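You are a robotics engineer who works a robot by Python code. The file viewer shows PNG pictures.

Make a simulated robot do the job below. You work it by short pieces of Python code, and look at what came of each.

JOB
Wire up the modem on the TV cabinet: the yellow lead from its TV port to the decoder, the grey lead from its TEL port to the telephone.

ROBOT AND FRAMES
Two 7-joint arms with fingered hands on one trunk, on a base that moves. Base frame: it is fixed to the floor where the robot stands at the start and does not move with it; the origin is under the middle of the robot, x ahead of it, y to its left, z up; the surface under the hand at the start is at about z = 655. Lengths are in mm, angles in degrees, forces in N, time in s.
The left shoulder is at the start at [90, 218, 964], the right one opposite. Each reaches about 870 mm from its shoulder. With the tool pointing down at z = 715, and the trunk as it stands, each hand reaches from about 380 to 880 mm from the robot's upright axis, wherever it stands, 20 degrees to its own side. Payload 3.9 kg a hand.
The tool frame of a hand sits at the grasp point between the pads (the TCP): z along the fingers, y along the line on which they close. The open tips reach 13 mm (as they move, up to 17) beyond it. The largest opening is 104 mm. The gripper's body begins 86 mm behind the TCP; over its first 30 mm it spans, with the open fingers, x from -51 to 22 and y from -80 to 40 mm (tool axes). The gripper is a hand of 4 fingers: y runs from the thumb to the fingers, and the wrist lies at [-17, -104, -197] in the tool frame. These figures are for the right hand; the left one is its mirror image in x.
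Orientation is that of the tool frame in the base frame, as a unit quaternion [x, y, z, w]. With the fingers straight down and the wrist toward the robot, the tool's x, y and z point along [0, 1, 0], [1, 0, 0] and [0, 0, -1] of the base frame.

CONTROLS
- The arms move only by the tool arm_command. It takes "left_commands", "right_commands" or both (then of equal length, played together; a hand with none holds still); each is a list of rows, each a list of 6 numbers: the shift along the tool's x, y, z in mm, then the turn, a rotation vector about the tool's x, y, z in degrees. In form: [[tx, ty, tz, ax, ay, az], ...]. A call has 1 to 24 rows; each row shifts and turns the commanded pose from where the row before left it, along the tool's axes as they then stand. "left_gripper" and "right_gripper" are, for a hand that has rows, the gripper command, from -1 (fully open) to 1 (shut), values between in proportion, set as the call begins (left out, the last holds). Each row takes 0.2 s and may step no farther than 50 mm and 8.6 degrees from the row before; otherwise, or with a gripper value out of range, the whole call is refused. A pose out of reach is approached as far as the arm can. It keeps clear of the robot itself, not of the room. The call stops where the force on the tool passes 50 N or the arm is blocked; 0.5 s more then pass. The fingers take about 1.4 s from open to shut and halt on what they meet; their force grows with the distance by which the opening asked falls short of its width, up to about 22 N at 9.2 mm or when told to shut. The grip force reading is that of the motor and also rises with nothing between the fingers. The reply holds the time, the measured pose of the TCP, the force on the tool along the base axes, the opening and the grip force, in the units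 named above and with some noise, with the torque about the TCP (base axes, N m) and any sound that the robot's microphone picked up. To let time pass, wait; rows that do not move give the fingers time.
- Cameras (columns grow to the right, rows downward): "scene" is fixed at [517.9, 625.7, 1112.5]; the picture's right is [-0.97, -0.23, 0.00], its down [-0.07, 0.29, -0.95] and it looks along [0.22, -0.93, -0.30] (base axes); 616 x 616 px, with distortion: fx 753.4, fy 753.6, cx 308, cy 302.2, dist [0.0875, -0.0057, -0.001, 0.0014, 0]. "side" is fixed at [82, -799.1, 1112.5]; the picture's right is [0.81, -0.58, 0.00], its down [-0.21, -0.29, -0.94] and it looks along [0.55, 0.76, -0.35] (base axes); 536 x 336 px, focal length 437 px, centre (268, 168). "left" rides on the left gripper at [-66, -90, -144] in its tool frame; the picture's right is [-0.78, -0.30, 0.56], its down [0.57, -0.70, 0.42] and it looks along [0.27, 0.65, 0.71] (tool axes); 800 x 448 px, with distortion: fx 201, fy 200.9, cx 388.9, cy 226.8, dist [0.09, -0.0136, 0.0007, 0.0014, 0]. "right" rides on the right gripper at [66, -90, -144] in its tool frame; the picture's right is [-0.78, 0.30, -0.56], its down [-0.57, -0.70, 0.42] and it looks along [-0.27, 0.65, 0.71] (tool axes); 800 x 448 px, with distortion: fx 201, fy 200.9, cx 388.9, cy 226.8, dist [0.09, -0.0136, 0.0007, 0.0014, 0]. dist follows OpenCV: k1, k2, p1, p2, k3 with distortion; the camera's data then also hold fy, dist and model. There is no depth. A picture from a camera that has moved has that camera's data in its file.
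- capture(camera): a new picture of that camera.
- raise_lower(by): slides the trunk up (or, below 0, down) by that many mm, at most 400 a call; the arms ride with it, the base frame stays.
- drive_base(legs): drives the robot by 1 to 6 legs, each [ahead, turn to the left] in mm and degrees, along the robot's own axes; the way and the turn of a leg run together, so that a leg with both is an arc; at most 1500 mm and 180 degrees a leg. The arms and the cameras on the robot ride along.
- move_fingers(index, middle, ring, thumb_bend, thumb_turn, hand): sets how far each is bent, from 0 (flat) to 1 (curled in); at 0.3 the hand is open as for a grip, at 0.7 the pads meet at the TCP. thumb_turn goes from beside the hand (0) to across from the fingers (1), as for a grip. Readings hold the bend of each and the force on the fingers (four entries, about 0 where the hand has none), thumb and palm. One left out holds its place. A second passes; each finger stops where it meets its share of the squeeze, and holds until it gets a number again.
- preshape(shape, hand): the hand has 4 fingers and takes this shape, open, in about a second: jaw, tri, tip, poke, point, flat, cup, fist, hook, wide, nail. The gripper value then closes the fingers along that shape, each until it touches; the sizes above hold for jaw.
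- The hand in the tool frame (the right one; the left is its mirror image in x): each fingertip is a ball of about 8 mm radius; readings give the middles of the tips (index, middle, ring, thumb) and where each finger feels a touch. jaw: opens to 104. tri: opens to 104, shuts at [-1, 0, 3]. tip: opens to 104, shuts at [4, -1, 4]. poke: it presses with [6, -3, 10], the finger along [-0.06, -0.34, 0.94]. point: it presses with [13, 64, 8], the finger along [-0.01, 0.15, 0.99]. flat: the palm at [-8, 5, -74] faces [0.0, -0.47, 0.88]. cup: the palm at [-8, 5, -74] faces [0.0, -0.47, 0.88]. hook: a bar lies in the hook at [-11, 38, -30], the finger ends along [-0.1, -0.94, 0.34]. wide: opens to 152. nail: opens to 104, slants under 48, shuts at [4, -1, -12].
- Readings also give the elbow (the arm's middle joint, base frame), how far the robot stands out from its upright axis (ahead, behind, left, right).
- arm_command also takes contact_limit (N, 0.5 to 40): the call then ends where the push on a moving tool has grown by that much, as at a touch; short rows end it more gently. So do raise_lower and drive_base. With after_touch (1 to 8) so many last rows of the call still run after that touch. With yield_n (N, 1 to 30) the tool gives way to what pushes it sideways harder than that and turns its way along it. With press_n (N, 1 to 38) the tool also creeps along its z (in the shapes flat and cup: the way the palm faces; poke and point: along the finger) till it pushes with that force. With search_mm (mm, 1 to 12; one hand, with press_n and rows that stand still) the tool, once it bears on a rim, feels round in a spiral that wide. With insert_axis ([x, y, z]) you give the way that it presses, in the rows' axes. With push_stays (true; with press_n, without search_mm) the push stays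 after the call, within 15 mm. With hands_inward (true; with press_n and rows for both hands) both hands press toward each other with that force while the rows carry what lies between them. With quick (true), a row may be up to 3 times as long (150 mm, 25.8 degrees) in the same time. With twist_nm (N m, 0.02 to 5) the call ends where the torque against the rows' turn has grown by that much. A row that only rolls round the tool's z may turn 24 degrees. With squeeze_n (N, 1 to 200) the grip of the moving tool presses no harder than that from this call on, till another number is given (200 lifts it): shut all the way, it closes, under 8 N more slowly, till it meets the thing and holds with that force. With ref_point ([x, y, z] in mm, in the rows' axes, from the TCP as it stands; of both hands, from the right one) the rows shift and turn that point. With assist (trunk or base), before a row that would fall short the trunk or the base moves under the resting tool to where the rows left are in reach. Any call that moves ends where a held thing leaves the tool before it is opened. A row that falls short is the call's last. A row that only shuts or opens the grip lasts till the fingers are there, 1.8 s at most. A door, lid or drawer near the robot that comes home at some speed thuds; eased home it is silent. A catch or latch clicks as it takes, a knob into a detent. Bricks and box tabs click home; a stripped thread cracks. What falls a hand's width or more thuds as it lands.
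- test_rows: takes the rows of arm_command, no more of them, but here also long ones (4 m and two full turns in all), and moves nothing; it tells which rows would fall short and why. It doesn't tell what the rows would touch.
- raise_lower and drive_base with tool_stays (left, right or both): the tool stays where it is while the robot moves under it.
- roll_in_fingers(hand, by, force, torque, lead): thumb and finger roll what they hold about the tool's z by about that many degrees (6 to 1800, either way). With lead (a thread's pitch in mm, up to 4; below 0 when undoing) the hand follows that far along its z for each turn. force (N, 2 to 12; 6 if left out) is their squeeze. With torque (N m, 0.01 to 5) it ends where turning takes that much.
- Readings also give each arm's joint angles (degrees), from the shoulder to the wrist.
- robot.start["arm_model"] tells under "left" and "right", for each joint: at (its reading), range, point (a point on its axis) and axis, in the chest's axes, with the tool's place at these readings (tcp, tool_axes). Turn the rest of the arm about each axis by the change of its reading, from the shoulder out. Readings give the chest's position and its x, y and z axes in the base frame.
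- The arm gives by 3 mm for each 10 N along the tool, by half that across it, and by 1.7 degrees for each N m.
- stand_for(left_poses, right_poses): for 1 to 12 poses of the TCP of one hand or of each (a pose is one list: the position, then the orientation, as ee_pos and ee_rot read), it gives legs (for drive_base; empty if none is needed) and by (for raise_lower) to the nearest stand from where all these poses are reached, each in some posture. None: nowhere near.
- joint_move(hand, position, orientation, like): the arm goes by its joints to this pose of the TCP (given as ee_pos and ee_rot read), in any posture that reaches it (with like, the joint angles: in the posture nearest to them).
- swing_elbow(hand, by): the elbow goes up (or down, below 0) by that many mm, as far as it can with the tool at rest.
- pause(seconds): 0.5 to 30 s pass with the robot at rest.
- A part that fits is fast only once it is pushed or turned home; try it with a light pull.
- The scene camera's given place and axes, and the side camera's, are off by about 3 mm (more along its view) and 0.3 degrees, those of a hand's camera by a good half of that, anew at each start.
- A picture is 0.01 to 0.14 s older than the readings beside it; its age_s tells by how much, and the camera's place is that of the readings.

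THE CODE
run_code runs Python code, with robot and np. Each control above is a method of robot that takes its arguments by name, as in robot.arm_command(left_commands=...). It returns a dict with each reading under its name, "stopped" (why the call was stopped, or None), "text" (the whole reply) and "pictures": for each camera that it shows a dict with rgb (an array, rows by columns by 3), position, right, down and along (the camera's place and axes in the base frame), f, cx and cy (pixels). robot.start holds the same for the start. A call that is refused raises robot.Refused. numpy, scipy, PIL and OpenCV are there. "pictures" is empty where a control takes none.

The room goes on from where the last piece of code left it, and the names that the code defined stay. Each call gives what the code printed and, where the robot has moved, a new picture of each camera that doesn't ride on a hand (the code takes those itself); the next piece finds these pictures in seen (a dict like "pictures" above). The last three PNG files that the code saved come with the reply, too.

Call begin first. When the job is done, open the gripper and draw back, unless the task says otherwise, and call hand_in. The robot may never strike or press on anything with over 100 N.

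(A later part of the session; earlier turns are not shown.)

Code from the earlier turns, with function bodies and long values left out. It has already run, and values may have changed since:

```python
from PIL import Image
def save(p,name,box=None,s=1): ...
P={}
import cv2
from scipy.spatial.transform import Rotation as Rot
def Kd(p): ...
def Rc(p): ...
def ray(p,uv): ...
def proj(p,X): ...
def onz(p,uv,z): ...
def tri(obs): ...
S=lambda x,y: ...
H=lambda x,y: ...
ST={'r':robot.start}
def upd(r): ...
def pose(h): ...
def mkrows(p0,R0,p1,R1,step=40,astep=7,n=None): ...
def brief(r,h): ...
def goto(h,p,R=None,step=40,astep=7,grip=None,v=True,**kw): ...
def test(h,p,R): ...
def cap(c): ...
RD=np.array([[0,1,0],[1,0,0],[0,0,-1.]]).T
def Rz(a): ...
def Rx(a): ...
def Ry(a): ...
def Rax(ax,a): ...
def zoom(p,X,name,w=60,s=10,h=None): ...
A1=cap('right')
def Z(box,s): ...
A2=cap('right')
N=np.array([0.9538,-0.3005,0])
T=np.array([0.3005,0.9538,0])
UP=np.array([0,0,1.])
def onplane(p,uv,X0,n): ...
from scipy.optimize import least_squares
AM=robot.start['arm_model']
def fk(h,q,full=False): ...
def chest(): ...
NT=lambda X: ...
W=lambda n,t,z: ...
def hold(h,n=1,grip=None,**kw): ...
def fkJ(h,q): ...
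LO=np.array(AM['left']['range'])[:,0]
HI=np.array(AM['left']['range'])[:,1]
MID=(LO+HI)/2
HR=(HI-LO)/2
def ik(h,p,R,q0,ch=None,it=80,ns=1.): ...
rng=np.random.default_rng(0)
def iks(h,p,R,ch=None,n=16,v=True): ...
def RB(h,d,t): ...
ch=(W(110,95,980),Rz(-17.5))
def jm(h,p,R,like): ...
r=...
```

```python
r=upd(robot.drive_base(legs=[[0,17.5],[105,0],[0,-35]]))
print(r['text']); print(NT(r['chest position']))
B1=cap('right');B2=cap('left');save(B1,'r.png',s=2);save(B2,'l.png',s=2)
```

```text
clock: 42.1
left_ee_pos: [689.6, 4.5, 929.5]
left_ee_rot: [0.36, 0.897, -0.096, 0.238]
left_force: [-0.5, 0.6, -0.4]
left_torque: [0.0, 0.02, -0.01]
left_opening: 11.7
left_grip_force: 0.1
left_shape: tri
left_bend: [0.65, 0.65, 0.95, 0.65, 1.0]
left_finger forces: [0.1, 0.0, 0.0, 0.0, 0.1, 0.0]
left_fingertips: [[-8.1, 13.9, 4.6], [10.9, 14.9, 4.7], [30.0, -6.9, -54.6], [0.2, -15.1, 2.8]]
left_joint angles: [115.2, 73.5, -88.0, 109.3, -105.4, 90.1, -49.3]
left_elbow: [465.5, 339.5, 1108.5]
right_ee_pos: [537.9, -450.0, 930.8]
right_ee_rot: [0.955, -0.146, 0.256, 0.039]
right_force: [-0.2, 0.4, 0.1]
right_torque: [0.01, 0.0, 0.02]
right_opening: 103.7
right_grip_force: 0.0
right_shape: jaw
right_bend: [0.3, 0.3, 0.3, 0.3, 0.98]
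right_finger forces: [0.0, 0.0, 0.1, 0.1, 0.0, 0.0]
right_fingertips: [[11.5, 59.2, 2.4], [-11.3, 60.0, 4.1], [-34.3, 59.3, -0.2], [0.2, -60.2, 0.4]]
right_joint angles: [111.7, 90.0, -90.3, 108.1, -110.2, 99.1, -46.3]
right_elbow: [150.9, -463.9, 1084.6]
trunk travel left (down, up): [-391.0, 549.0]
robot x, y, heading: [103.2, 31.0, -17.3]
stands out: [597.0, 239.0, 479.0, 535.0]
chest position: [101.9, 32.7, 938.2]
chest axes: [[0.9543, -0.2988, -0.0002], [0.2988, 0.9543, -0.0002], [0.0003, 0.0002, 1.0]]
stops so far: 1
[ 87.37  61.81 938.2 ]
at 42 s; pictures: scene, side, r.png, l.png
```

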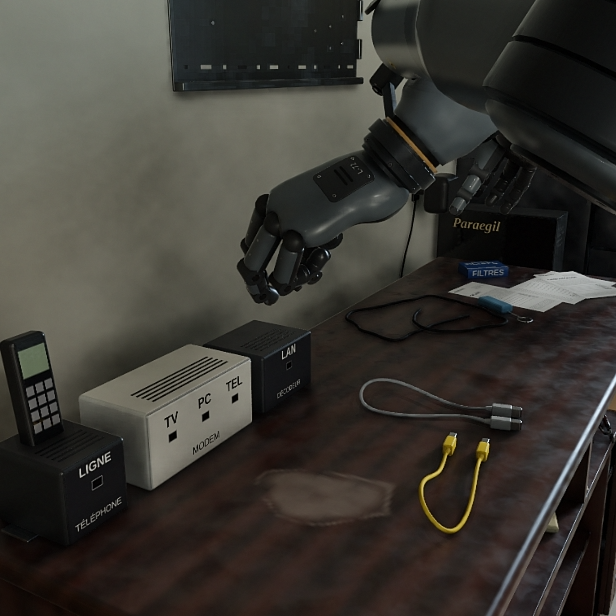

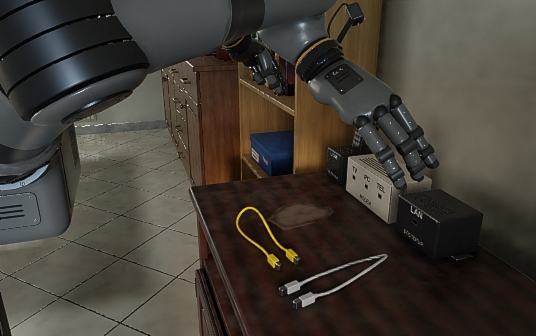

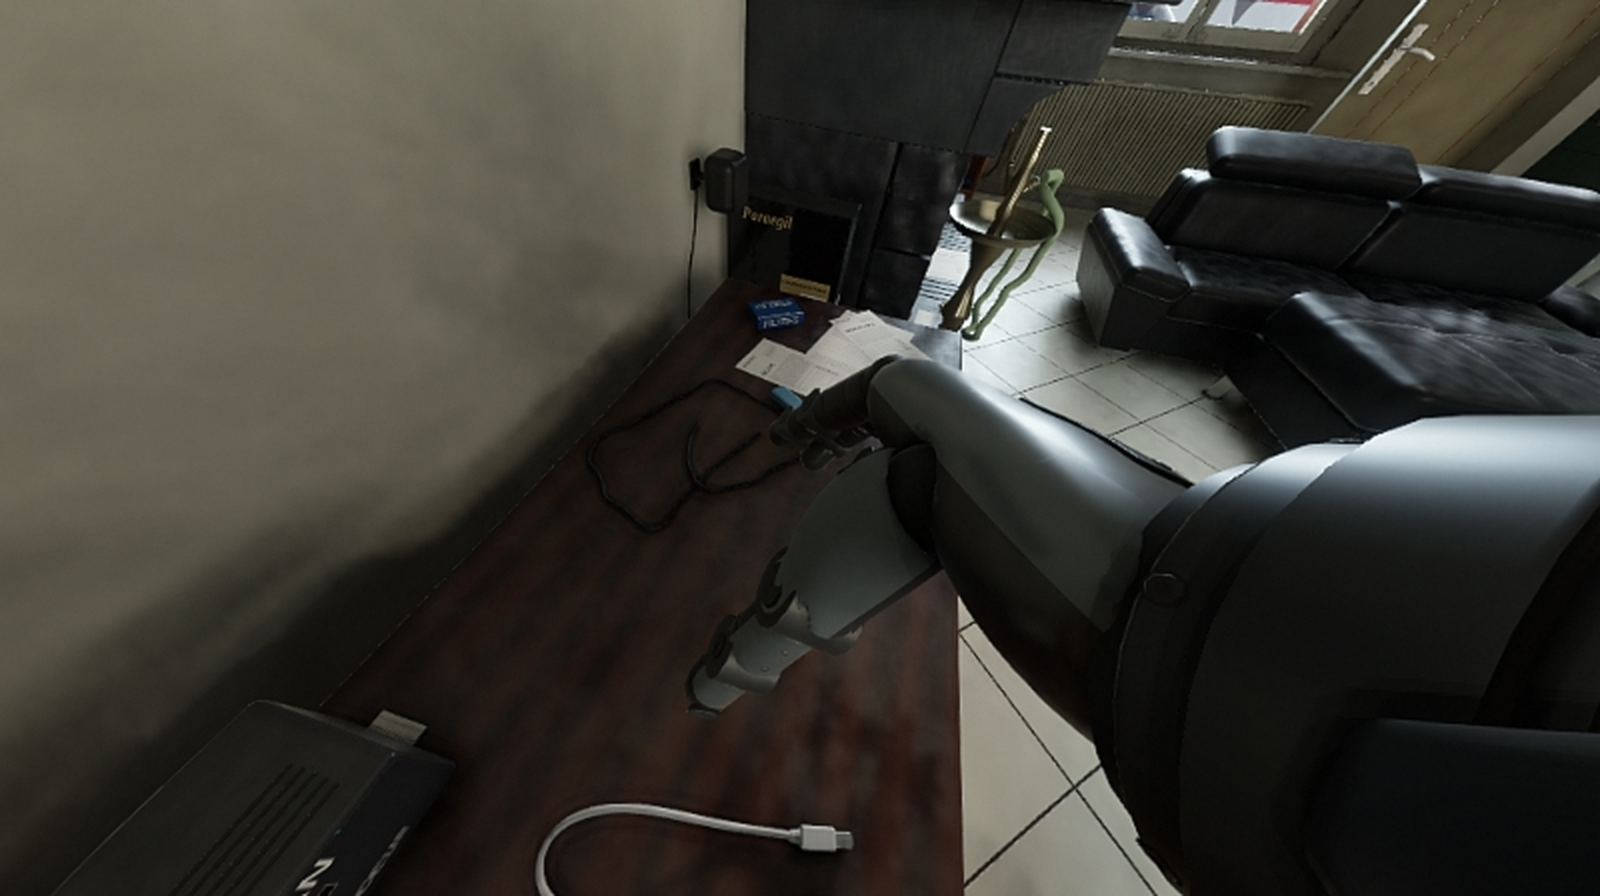

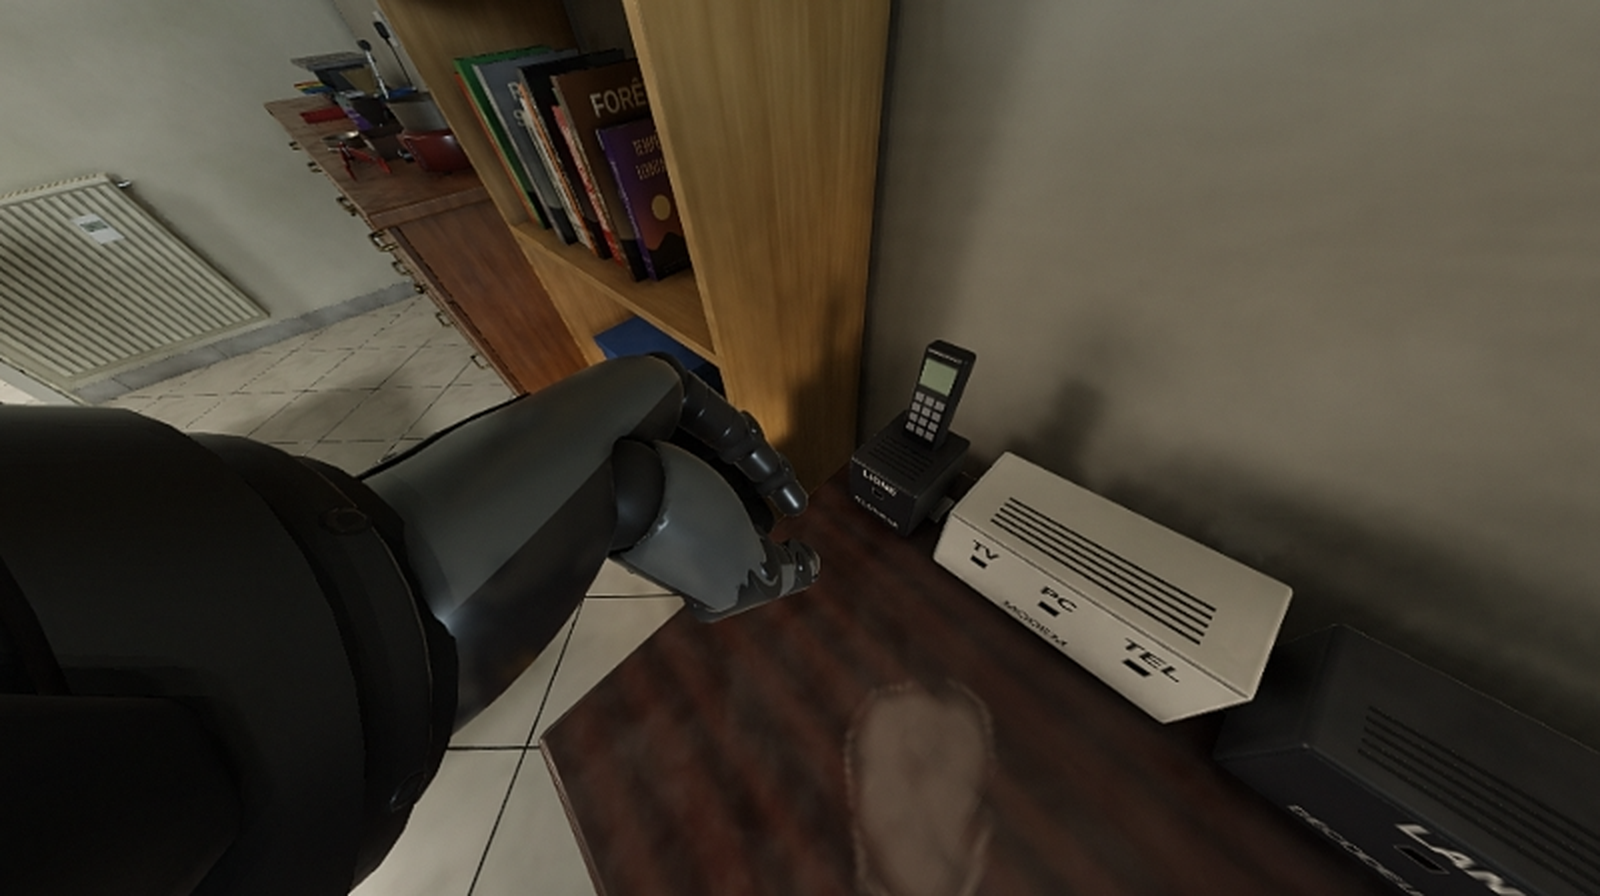

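```python
def mf(h,**k):
    r=upd(robot.move_fingers(hand=h,**k));print(k,'->',r[h+'_bend'],'idx',r[h+'_fingertips'][0],'th',r[h+'_fingertips'][3],r[h+'_finger forces'],r[h+'_opening']);return r
r=upd(robot.preshape(shape='tip',hand='left'))
r=hold('left',1,0.5);print(r['left_bend'],r['left_fingertips'])
for tt in [1,0.95,0.9,0.85,0.8]:
    mf('left',index=0.62,thumb_bend=0.62,thumb_turn=tt)
mf('left',index=0.65,thumb_bend=0.65,thumb_turn=0.9)
mf('left',index=0.7,thumb_bend=0.7,thumb_turn=0.9)
r=mf('left',index=0.8,thumb_bend=0.8,thumb_turn=0.9)
print(r['text'])
mf('left',index=0.58,thumb_bend=0.58,thumb_turn=0.9)
```

```text
[0.64, 0.93, 0.96, 0.6, 1.0] [[-8.5, 15.5, 3.3], [11.6, -3.5, -45.7], [30.5, -6.8, -55.0], [-0.4, -18.1, 2.8]]
{'index': 0.62, 'thumb_bend': 0.62, 'thumb_turn': 1} -> [0.62, 0.93, 0.95, 0.61, 1.0] idx [-7.9, 17.7, 4.2] th [0.0, -19.3, 2.6] [0.0, 0.1, 0.0, 0.0, 0.0, 0.0] 24.0
{'index': 0.62, 'thumb_bend': 0.62, 'thumb_turn': 0.95} -> [0.62, 0.93, 0.95, 0.61, 0.97] idx [-7.9, 17.7, 4.2] th [-6.2, -19.7, 3.4] [0.0, 0.0, 0.0, 0.0, 0.0, 0.0] 24.1
{'index': 0.62, 'thumb_bend': 0.62, 'thumb_turn': 0.9} -> [0.62, 0.93, 0.95, 0.61, 0.92] idx [-7.9, 17.7, 4.2] th [-12.8, -22.1, 3.8] [0.1, 0.0, 0.0, 0.0, 0.0, 0.0] 25.1
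{'index': 0.62, 'thumb_bend': 0.62, 'thumb_turn': 0.85} -> [0.62, 0.93, 0.95, 0.62, 0.86] idx [-7.9, 17.7, 4.2] th [-20.2, -21.0, 3.8] [0.1, 0.1, 0.0, 0.1, 0.0, 0.1] 26.4
{'index': 0.62, 'thumb_bend': 0.62, 'thumb_turn': 0.8} -> [0.62, 0.93, 0.95, 0.62, 0.81] idx [-7.9, 17.7, 4.2] th [-26.3, -21.0, 2.0] [0.0, 0.0, 0.1, 0.1, 0.0, 0.0] 28.8
{'index': 0.65, 'thumb_bend': 0.65, 'thumb_turn': 0.9} -> [0.65, 0.93, 0.95, 0.65, 0.92] idx [-7.7, 15.2, 4.0] th [-13.3, -16.7, 2.2] [0.0, 0.0, 0.0, 0.0, 0.0, 0.1] 16.9
{'index': 0.7, 'thumb_bend': 0.7, 'thumb_turn': 0.9} -> [0.7, 0.93, 0.95, 0.7, 0.92] idx [-6.4, 7.7, 3.9] th [-12.9, -10.3, 2.9] [0.0, 0.0, 0.0, 0.0, 0.0, 0.0] 4.2
{'index': 0.8, 'thumb_bend': 0.8, 'thumb_turn': 0.9} -> [0.71, 0.93, 0.95, 0.73, 0.92] idx [-7.1, 8.7, 3.3] th [-13.8, -1.3, -0.2] [0.0, 0.0, 0.1, 0.0, 0.0, 0.0] 0.0
clock: 52.1
left_ee_pos: [689.5, 4.5, 929.6]
left_ee_rot: [0.36, 0.897, -0.096, 0.238]
left_force: [0.0, -0.9, -0.6]
left_mean force: [0.18, 0.05, 0.16]
left_torque: [0.0, -0.01, 0.02]
left_opening: 0.0
left_grip_force: 0.0
left_shape: fingers
left_bend: [0.71, 0.93, 0.95, 0.73, 0.92]
left_finger forces: [0.0, 0.0, 0.1, 0.0, 0.0, 0.0]
left_fingertips: [[-7.1, 8.7, 3.3], [11.6, -3.5, -45.7], [29.8, -7.3, -54.1], [-13.8, -1.3, -0.2]]
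left_joint angles: [115.2, 73.5, -88.0, 109.3, -105.4, 90.1, -49.3]
left_elbow: [465.7, 344.9, 1107.6]
right_ee_pos: [538.0, -450.0, 930.7]
right_ee_rot: [0.955, -0.146, 0.256, 0.039]
right_force: [0.2, 0.9, -1.0]
right_mean force: [0.07, -0.18, -0.04]
right_torque: [0.01, 0.0, 0.01]
right_opening: 103.7
right_grip_force: 0.2
right_shape: jaw
right_bend: [0.3, 0.3, 0.3, 0.3, 0.98]
right_finger forces: [0.0, 0.0, 0.0, 0.0, 0.1, 0.0]
right_fingertips: [[11.5, 59.2, 2.4], [-11.3, 60.0, 4.1], [-34.3, 59.3, -0.2], [0.2, -60.2, 0.4]]
right_joint angles: [111.7, 90.0, -90.3, 108.1, -110.2, 99.1, -46.3]
right_elbow: [150.9, -463.9, 1084.6]
trunk travel left (down, up): [-391.0, 549.0]
robot x, y, heading: [103.2, 31.0, -17.3]
stands out: [594.0, 239.0, 479.0, 535.0]
chest position: [101.8, 32.5, 938.2]
chest axes: [[0.9545, -0.2984, -0.0002], [0.2984, 0.9545, 0.0], [0.0001, -0.0001, 1.0]]
stops so far: 1
{'index': 0.58, 'thumb_bend': 0.58, 'thumb_turn': 0.9} -> [0.58, 0.93, 0.95, 0.57, 0.91] idx [-9.3, 23.9, 4.5] th [-14.1, -27.1, 3.6] [0.0, 0.1, 0.0, 0.0, 0.0, 0.0] 36.6
at 53 s; pictures: scene, side
```

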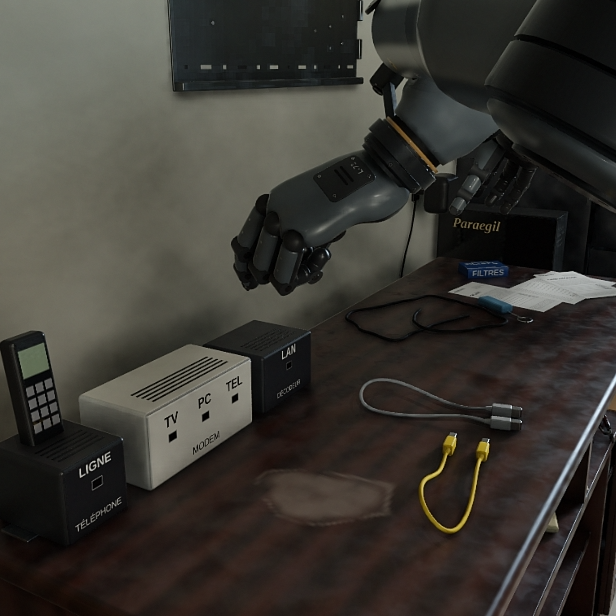

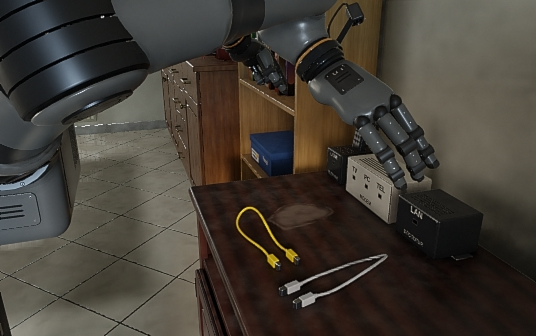

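```python
V=[]
def view(h,p,R,name=None):
    r=goto(h,p,R);hold(h,2);q=cap(h);q['hand']=h;q['tcp']=pose(h);V.append(q)
    if name:save(q,name,s=2)
    return q
test('left',W(760,200,800),RB('left',N,40))
q=view('left',W(740,200,800),RB('left',N,40))
q=view('left',W(780,161,715),RB('left',N,40),'l1.png')
print(ST['r']['left_joint angles'],ST['r']['left_elbow'])
zoom(q,W(837,161,707),'z.png',60,10)
```

```text
every row is in reach
left fingertips at the last pose, as now bent (base frame): [[802.0, -17.0, 803.0], [748.0, -29.0, 828.0], [729.0, -26.0, 822.0], [790.0, -66.0, 807.0]]
left t 54.7 pos [767.3, -30.4, 800.0] F [0.4, -0.2, 0.4] T [-0.02, -0.03, 0.03] open 36.6 gf 0.0 stop None
left t 56.3 pos [790.8, -82.0, 714.6] F [-0.1, 0.0, 0.1] T [0.0, 0.0, -0.02] open 36.6 gf 0.0 stop None
[94.3, 31.2, -96.7, 70.2, -124.6, 89.1, -13.6] [536.6, 161.0, 998.7]
z.png box (386, 199, 506, 319) s 10
at 57 s; pictures: scene, side, l1.png, z.png
```

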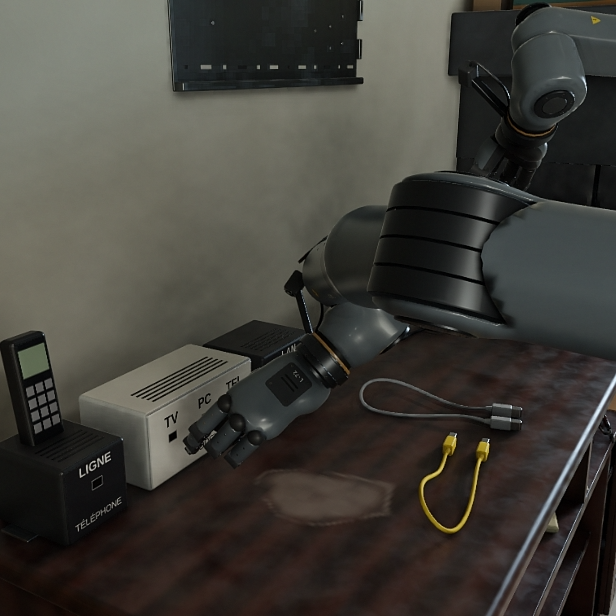

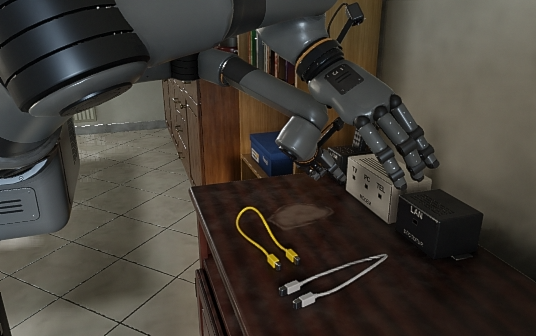

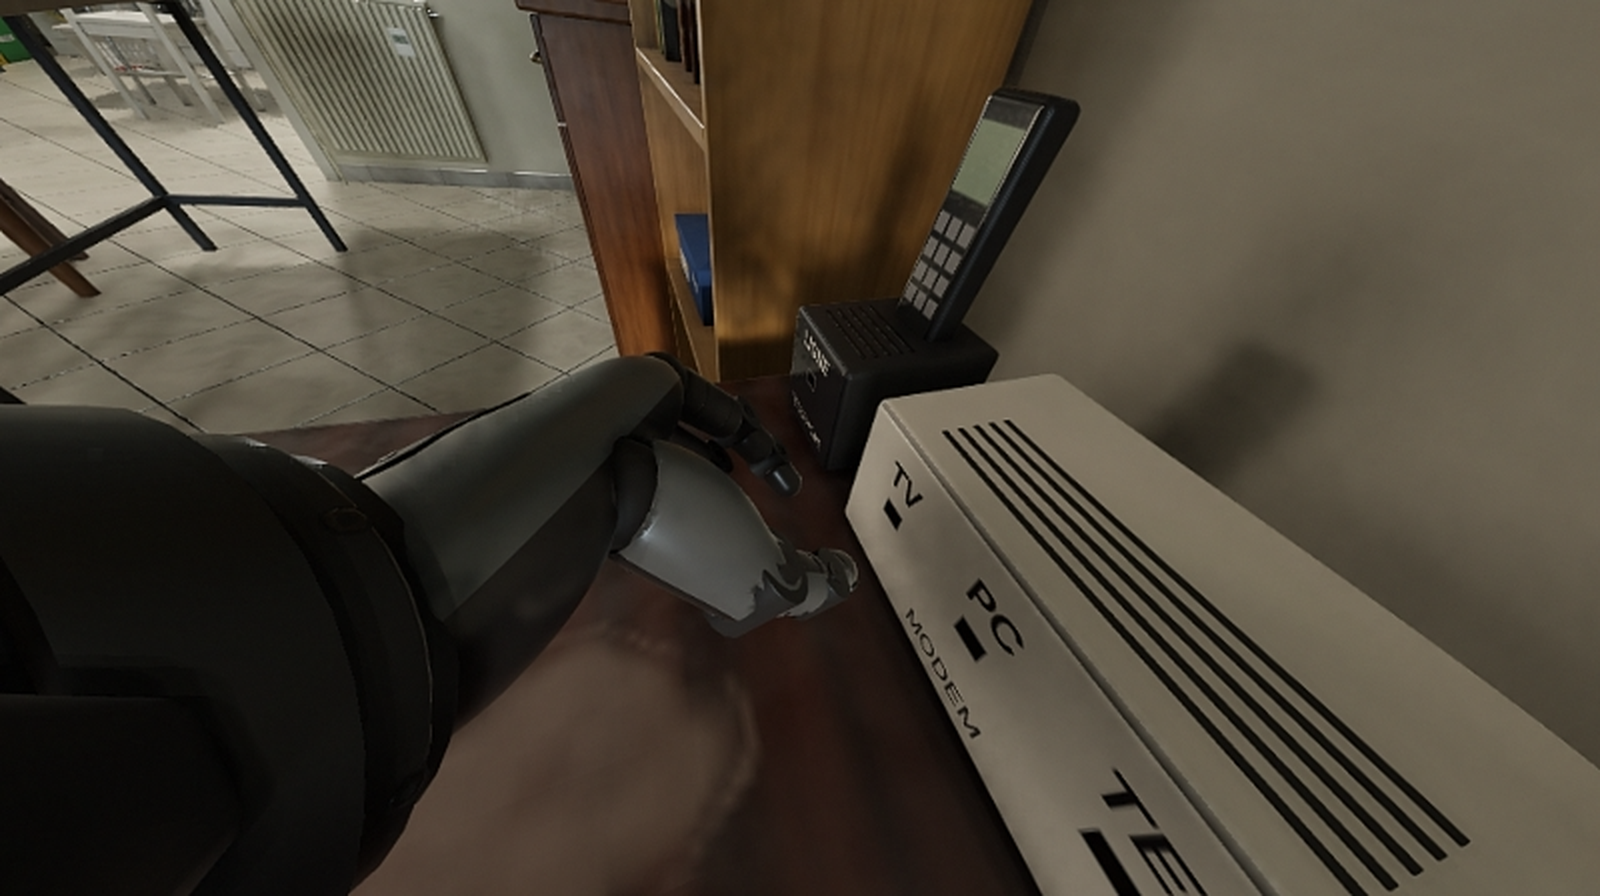

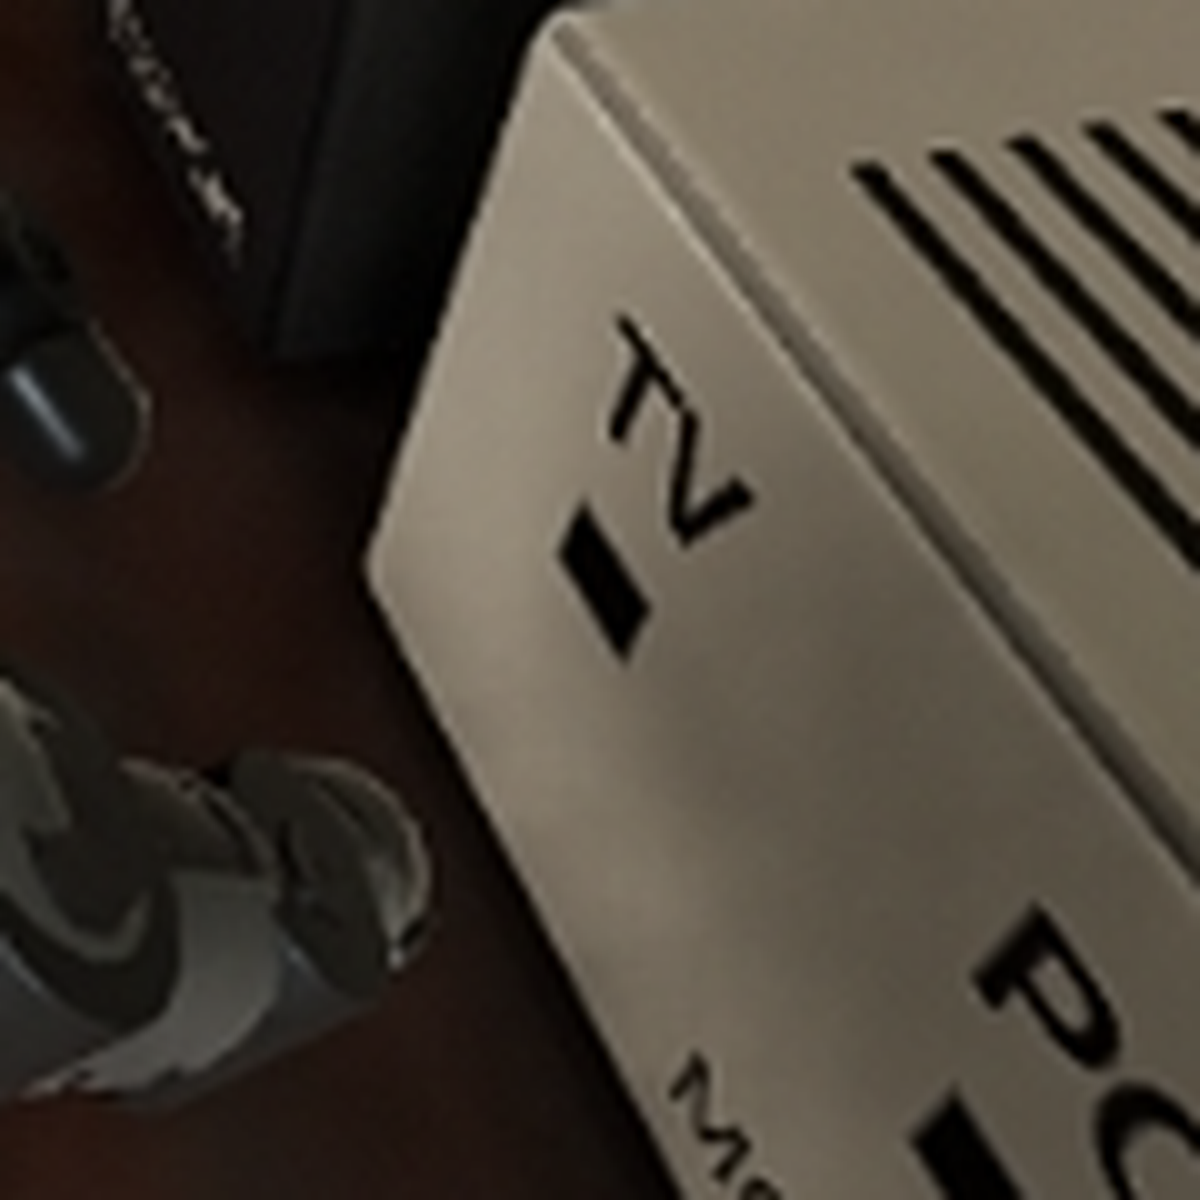

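```python
from PIL import ImageDraw
def rect(p,O,ex,ey,w,h,s=10):
    # ortho view: centre O, ex to the right, ey up; w,h half sizes in mm
    a=(np.arange(int(2*w*s))+.5)/s-w;b=h-(np.arange(int(2*h*s))+.5)/s
    A,B=np.meshgrid(a,b);X=np.array(O)+A[...,None]*ex+B[...,None]*ey
    uv=projf(p,X.reshape(-1,3)).reshape(A.shape+(2,)).astype(np.float32)
    return cv2.remap(p['rgb'],uv[...,0],uv[...,1],cv2.INTER_CUBIC)
def projf(p,X):
    K,d=Kd(p);Xc=(np.atleast_2d(X)-np.array(p['position']))@Rc(p)
    x=Xc[:,0]/Xc[:,2];y=Xc[:,1]/Xc[:,2];r2=x*x+y*y;k=1+d[0]*r2+d[1]*r2**2+d[4]*r2**3
    xd=x*k+2*d[2]*x*y+d[3]*(r2+2*x*x);yd=y*k+d[2]*(r2+2*y*y)+2*d[3]*x*y
    return np.c_[K[0,0]*xd+K[0,2],K[1,1]*yd+K[1,2]]
def grid(im,w,h,s,step=5,gain=1):
    im=Image.fromarray(np.clip(im.astype(float)*gain,0,255).astype(np.uint8));d=ImageDraw.Draw(im)
    for a in np.arange(-(w//step)*step,w+.1,step):
        for b in np.arange(-(h//step)*step,h+.1,step):
            x=(a+w)*s;y=(h-b)*s;c=(255,0,0) if (a==0 and b==0) else (0,255,255)
            d.line([x-2,y,x+2,y],fill=c);d.line([x,y-2,x,y+2],fill=c)
    return im
def tile(ims,name,nc=None):
    nc=nc or len(ims);w=max(i.width for i in ims);h=max(i.height for i in ims);nr=-(-len(ims)//nc)
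    o=Image.new('RGB',(w*nc,h*nr))
    for k,i in enumerate(ims):o.paste(i,((k%nc)*w,(k//nc)*h))
    o.save(name)
q=view('left',W(760,277,725),RB('left',N,50))
q=view('left',W(740,200,725),RB('left',N-0.6*T,55))
q=view('left',W(740,80,730),RB('left',N-1.2*T,50))
q=view('left',W(745,-40,735),RB('left',N-1.2*T,50),'l1.png')
print(ST['r']['left_joint angles'],ST['r']['left_elbow'])
PT={'LIGNE':277,'TV':161.5,'PC':102,'TEL':42,'LAN':-87.5}
ims=[grid(rect(q,W(837,t,707),-T,UP,15,12,8),15,12,8,gain=2) for q in V for t in PT.values()]
tile(ims,'z.png',5)
```

```text
left t 58.0 pos [809.2, 35.8, 725.5] F [-0.4, 0.8, -0.2] T [0.02, -0.01, -0.01] open 36.6 gf 0.0 stop None
left t 59.9 pos [764.7, -31.1, 724.4] F [0.0, -0.2, -0.2] T [-0.01, -0.01, 0.0] open 36.6 gf 0.1 stop None
left t 61.7 pos [730.1, -147.1, 730.7] F [0.1, -0.3, 0.7] T [-0.04, -0.05, 0.0] open 36.6 gf 0.1 stop None
left t 63.3 pos [698.4, -262.0, 733.4] F [0.0, 1.0, -0.3] T [-0.01, 0.01, 0.01] open 36.6 gf 0.0 stop None
[100.4, 29.3, -99.7, 86.2, -140.6, 58.0, -17.3] [527.9, 141.6, 1027.5]
at 64 s; pictures: scene, side, l1.png, z.png
```

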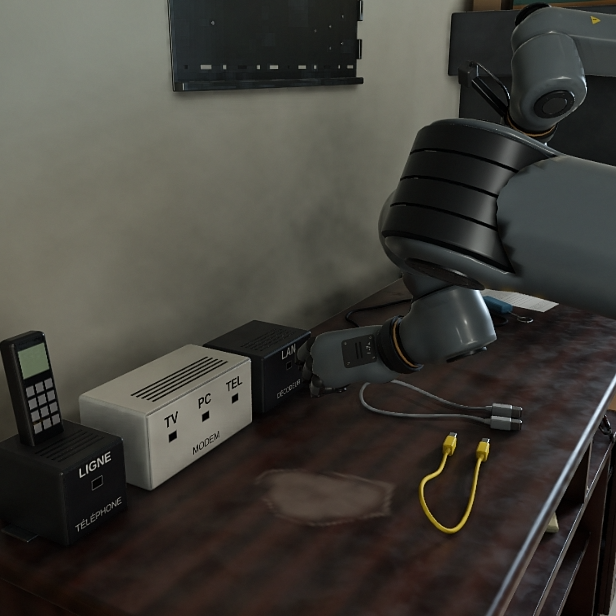

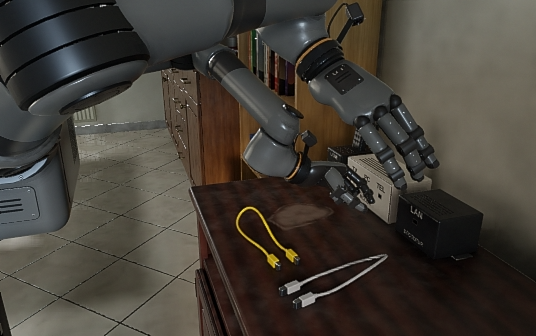

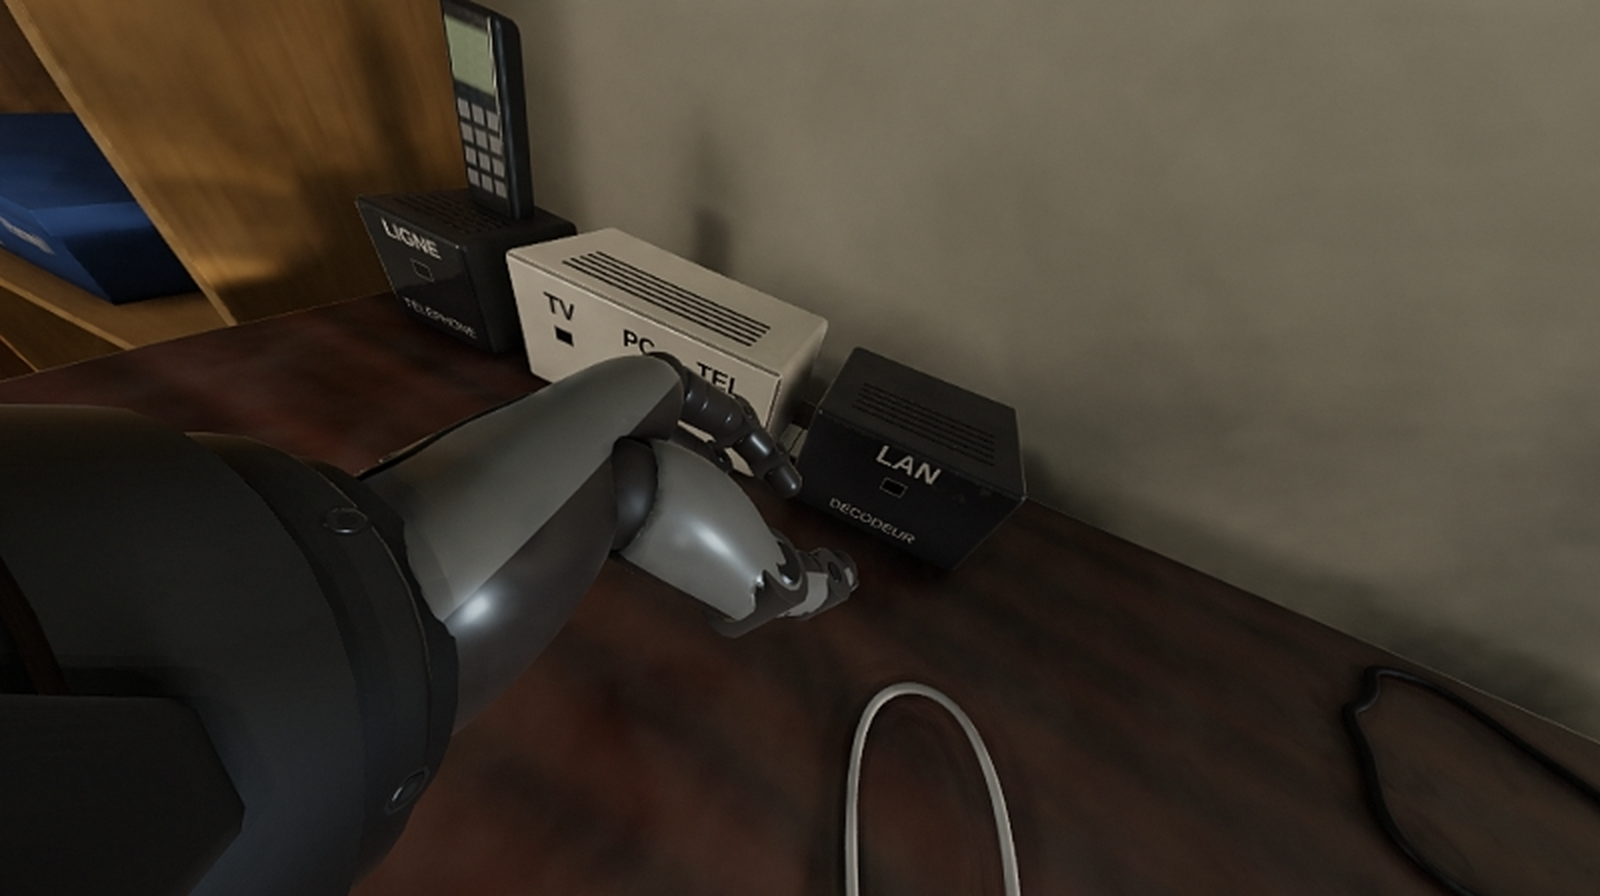

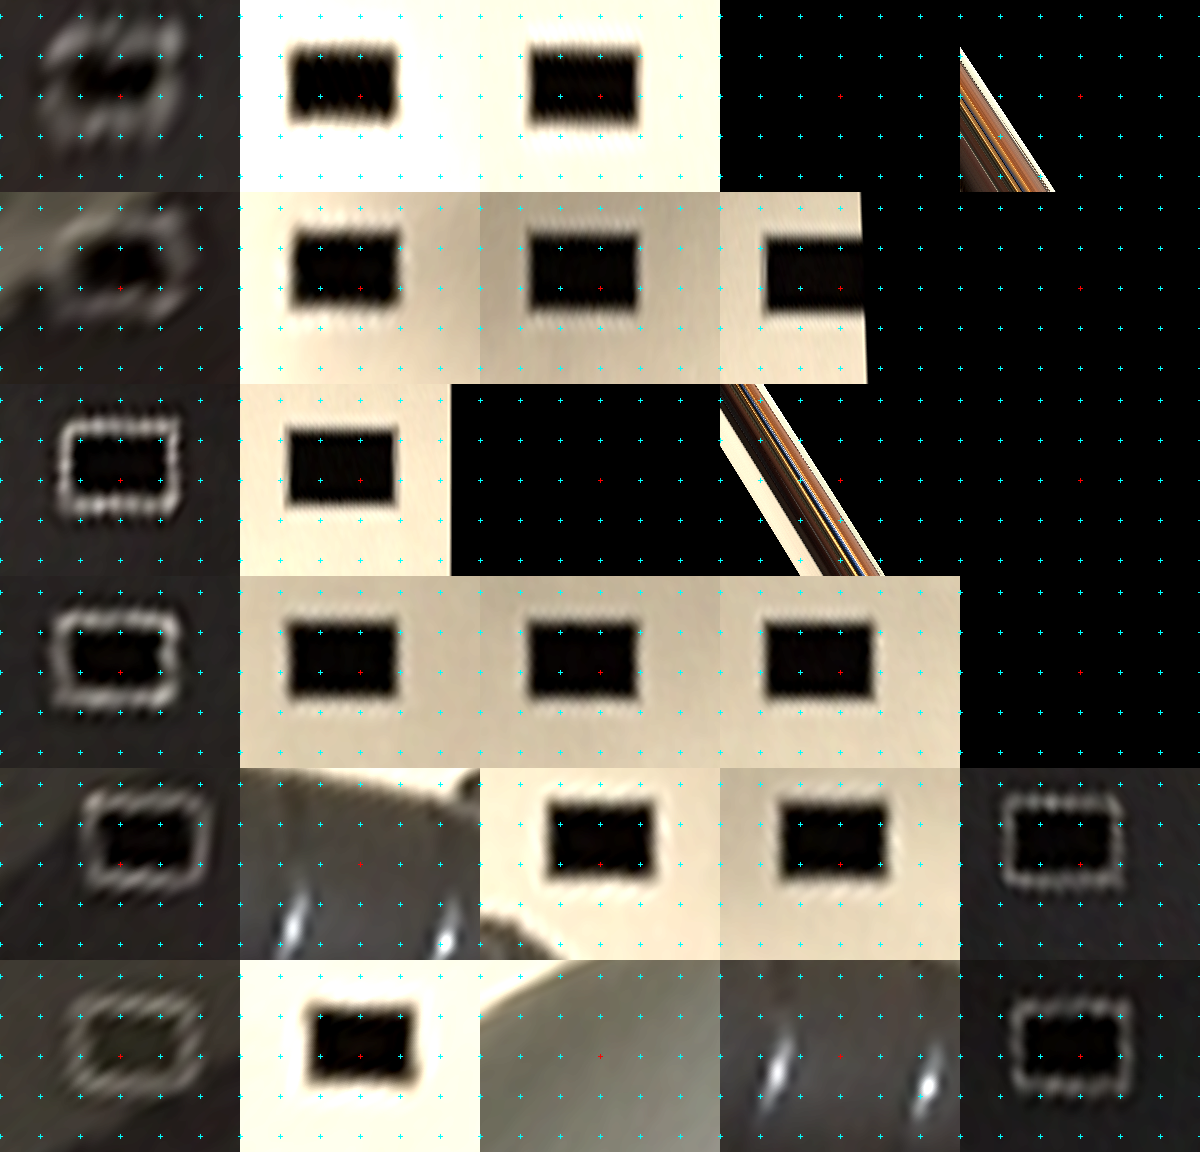

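```python
def findport(p,nm,Nn=837,rad=9,s=8):
    t=PT[nm];O=W(Nn,t,707.5);w,h=9+rad,7+rad
    uv=projf(p,O)[0];Hh,Ww=p['rgb'].shape[:2]
    if ((O-p['position'])@p['along']<20) or not(8<uv[0]<Ww-8 and 8<uv[1]<Hh-8):return None
    g=cv2.cvtColor(rect(p,O,-T,UP,w,h,s),cv2.COLOR_RGB2GRAY).astype(np.float32)
    a=(np.arange(18*s)+.5)/s-9;b=(np.arange(14*s)+.5)/s-7;A,B=np.meshgrid(a,b)
    if nm in('LAN','LIGNE'):
        tp=((abs(A)<7.4)&(abs(B)<5.5))*1.+0.3*(~((abs(A)<7.4)&(abs(B)<5.5)));tp[(abs(A)<6.2)&(abs(B)<4.3)]=0
    else: tp=1.-((abs(A)<6.8)&(abs(B)<4.85))
    tp=cv2.GaussianBlur(tp.astype(np.float32),(0,0),0.6*s)
    m=cv2.matchTemplate(g,tp,cv2.TM_CCOEFF_NORMED);_,mx,_,(x,y)=cv2.minMaxLoc(m)
    X=O-T*(x/s-rad)-UP*(y/s-rad)
    return projf(p,X)[0],mx,NT(X)
def tag(p,h,r=None):
    p['hand']=h;return p
allv=[tag(P['left'],'left'),tag(B2,'left')]+V+[tag(P['right'],'right'),tag(A1,'right'),tag(A2,'right'),tag(P['scene'],'scene'),tag(P['side'],'side')]
OB=[]
for i,p in enumerate(allv):
    for nm in PT:
        f=findport(p,nm)
        if f and f[1]>(0.7 if nm in('LAN','LIGNE') else 0.85):OB.append((i,nm,f[0]));print(i,p['hand'],nm,round(f[1],2),f[2])
def corr(p,x,dp=0):
    R=Rc(p);q=dict(p);q['position']=np.array(p['position'])+R@x[:3]+dp;R2=R@Rot.from_rotvec(np.radians(x[3:6])).as_matrix()
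    q['right'],q['down'],q['along']=R2.T;return q
cams=['left','right','scene','side'];names=list(PT)
def bundle():
    nv=len(allv)
    def unpack(x):return x[:24].reshape(4,6),x[24:27],x[27:32],x[32:].reshape(nv,3)
    def port(pl,ts,k):return W(pl[0]+pl[1]*(ts[k]-100)/1000,ts[k],pl[2])
    def f(x):
        C,pl,ts,dv=unpack(x);res=[]
        Q=[corr(p,C[cams.index(p['hand'])],dv[i]) for i,p in enumerate(allv)]
        for i,nm,uv in OB:res+=list((projf(Q[i],port(pl,ts,names.index(nm)))[0]-uv)/0.25)
        sg=np.array([[1.3]*3+[.15]*3]*2+[[3]*3+[.3]*3]*2)
        return np.r_[res,(C/sg).ravel(),dv.ravel()/0.5]
    x0=np.r_[np.zeros(24),837,0,708,list(PT.values()),np.zeros(3*nv)]
    s=least_squares(f,x0,loss='soft_l1');C,pl,ts,dv=unpack(s.x);sd=np.sqrt(np.diag(np.linalg.inv(s.jac.T@s.jac)))
    print(C,pl,ts,sd[24:32],'rms',np.sqrt(np.mean(s.fun[:2*len(OB)]**2))*.25);print(dv.T)
    return dict(zip(cams,C)),{nm:port(pl,ts,k) for k,nm in enumerate(names)}
CO,PORT=bundle()
```

```text
0 left LIGNE 0.71 [837.03 273.76 712.75]
0 left TV 0.95 [837.03 160.76 712.25]
0 left PC 0.95 [837.03 101.25 712.  ]
0 left TEL 0.96 [837.03  42.   711.88]
0 left LAN 0.82 [837.03 -87.13 711.62]
1 left TV 0.96 [837.03 163.26 712.5 ]
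1 left PC 0.97 [837.03 103.88 712.25]
1 left TEL 0.97 [837.03  44.38 711.88]
1 left LAN 0.92 [837.03 -85.   711.38]
2 left LIGNE 0.77 [837.03 278.01 709.12]
2 left TV 0.98 [837.03 163.63 708.5 ]
2 left PC 0.99 [837.03 104.   708.12]
3 left LIGNE 0.75 [837.03 277.13 709.88]
3 left TV 0.98 [837.03 163.26 709.25]
3 left PC 0.99 [837.03 104.13 709.  ]
4 left LIGNE 0.89 [837.03 277.13 708.75]
4 left TV 0.99 [837.03 163.76 708.62]
5 left LIGNE 0.89 [837.03 277.63 708.62]
5 left TV 0.99 [837.03 163.63 708.5 ]
5 left PC 0.99 [837.03 104.13 708.5 ]
5 left TEL 1.0 [837.03  44.63 708.38]
6 left LIGNE 0.89 [837.03 273.76 710.  ]
6 left PC 0.99 [837.03 101.88 710.  ]
6 left TEL 0.99 [837.03  42.88 710.  ]
6 left LAN 0.94 [837.03 -85.38 709.88]
7 left LIGNE 0.86 [837.03 275.38 708.5 ]
7 left TV 0.99 [837.03 161.26 708.38]
7 left LAN 0.92 [837.03 -86.5  708.25]
8 right TV 0.93 [837.03 164.01 706.62]
8 right PC 0.93 [837.03 104.13 706.38]
8 right TEL 0.93 [837.03  44.5  706.12]
8 right LAN 0.79 [837.03 -84.88 705.12]
9 right PC 0.99 [837.03 104.38 704.38]
9 right TEL 0.99 [837.03  44.5  704.  ]
9 right LAN 0.94 [837.03 -85.63 703.5 ]
10 right LIGNE 0.8 [837.03 274.51 707.25]
10 right TV 0.98 [837.03 160.88 706.75]
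10 right PC 0.98 [837.03 101.63 706.38]
10 right TEL 0.99 [837.03  42.13 706.12]
11 scene LIGNE 0.93 [837.03 275.76 704.38]
11 scene TV 0.99 [837.03 160.26 703.75]
11 scene PC 0.99 [837.03 100.   703.5 ]
11 scene TEL 0.99 [837.03  39.63 703.12]
11 scene LAN 0.92 [837.03 -90.75 702.38]
12 side TV 0.9 [837.03 157.88 707.38]
12 side PC 0.93 [837.03  97.38 707.38]
12 side TEL 0.93 [837.03  38.13 707.38]
12 side LAN 0.84 [837.03 -92.13 707.5 ]
[[ 0.53  2.27 -0.11 -0.08 -0.02  0.08]
 [ 1.58  0.63 -1.45 -0.12  0.11 -0.07]
 [-1.33  0.46 -1.05  0.14 -0.03 -0.06]
 [-1.21 -0.12  1.82  0.01  0.01  0.11]] [837.84   2.67 705.62] [276.57 161.63 101.71  41.76 -88.45] [0.71 1.75 0.96 0.69 0.62 0.61 0.64 0.73] rms 0.08446387658121082
[[-0.06  0.2   0.49 -0.06 -0.35  0.07 -0.72  0.38 -0.1   0.41 -0.48  0.03 -0.  ]
 [ 0.07  0.09 -0.27 -0.61  0.38 -0.03  1.09 -0.23 -0.2  -0.74  1.22  0.04  0.05]
 [ 0.09 -0.77  0.03 -0.37  0.21  0.08 -0.02  0.23 -0.12  0.53 -0.1  -0.   -0.01]]
at 64 s; pictures: none, as the robot has not moved
```

```python
def capc(c):
    p=cap(c);q=corr(p,CO[c]);q['raw']=p;q['hand']=c
    if c in('left','right'):q['tcp']=pose(c)
    return q
d1=np.array([-.15,-.99,0])
r=goto('left',W(680,-20,760),RB('left',N-2*T,40))
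r=goto('left',[545,-200,720],RB('left',d1,25));hold('left',2)
print(r['left_joint angles'],r['left_elbow'])
q=capc('left');save(q,'l.png',s=2)
EX=np.array([0,-1,0.]);EY=np.array([1,0,0.])
tile([grid(rect(p,[520,-230,669.5],EX,EY,40,40,10),40,40,10,gain=1.5) for p in [q,corr(A1,CO['right'])]],'z.png')
```

```text
left t 64.9 pos [642.4, -224.2, 761.7] F [-0.1, 0.0, -0.4] T [0.0, 0.0, 0.0] open 36.6 gf 0.1 stop None
left t 66.1 pos [545.0, -196.4, 719.8] F [0.5, 0.4, 0.2] T [-0.01, 0.0, -0.02] open 36.6 gf 0.0 stop None
[111.7, 40.8, -104.9, 111.5, -123.5, 50.1, -48.7] [513.5, 187.5, 1094.0]
at 67 s; pictures: scene, side, l.png, z.png
```

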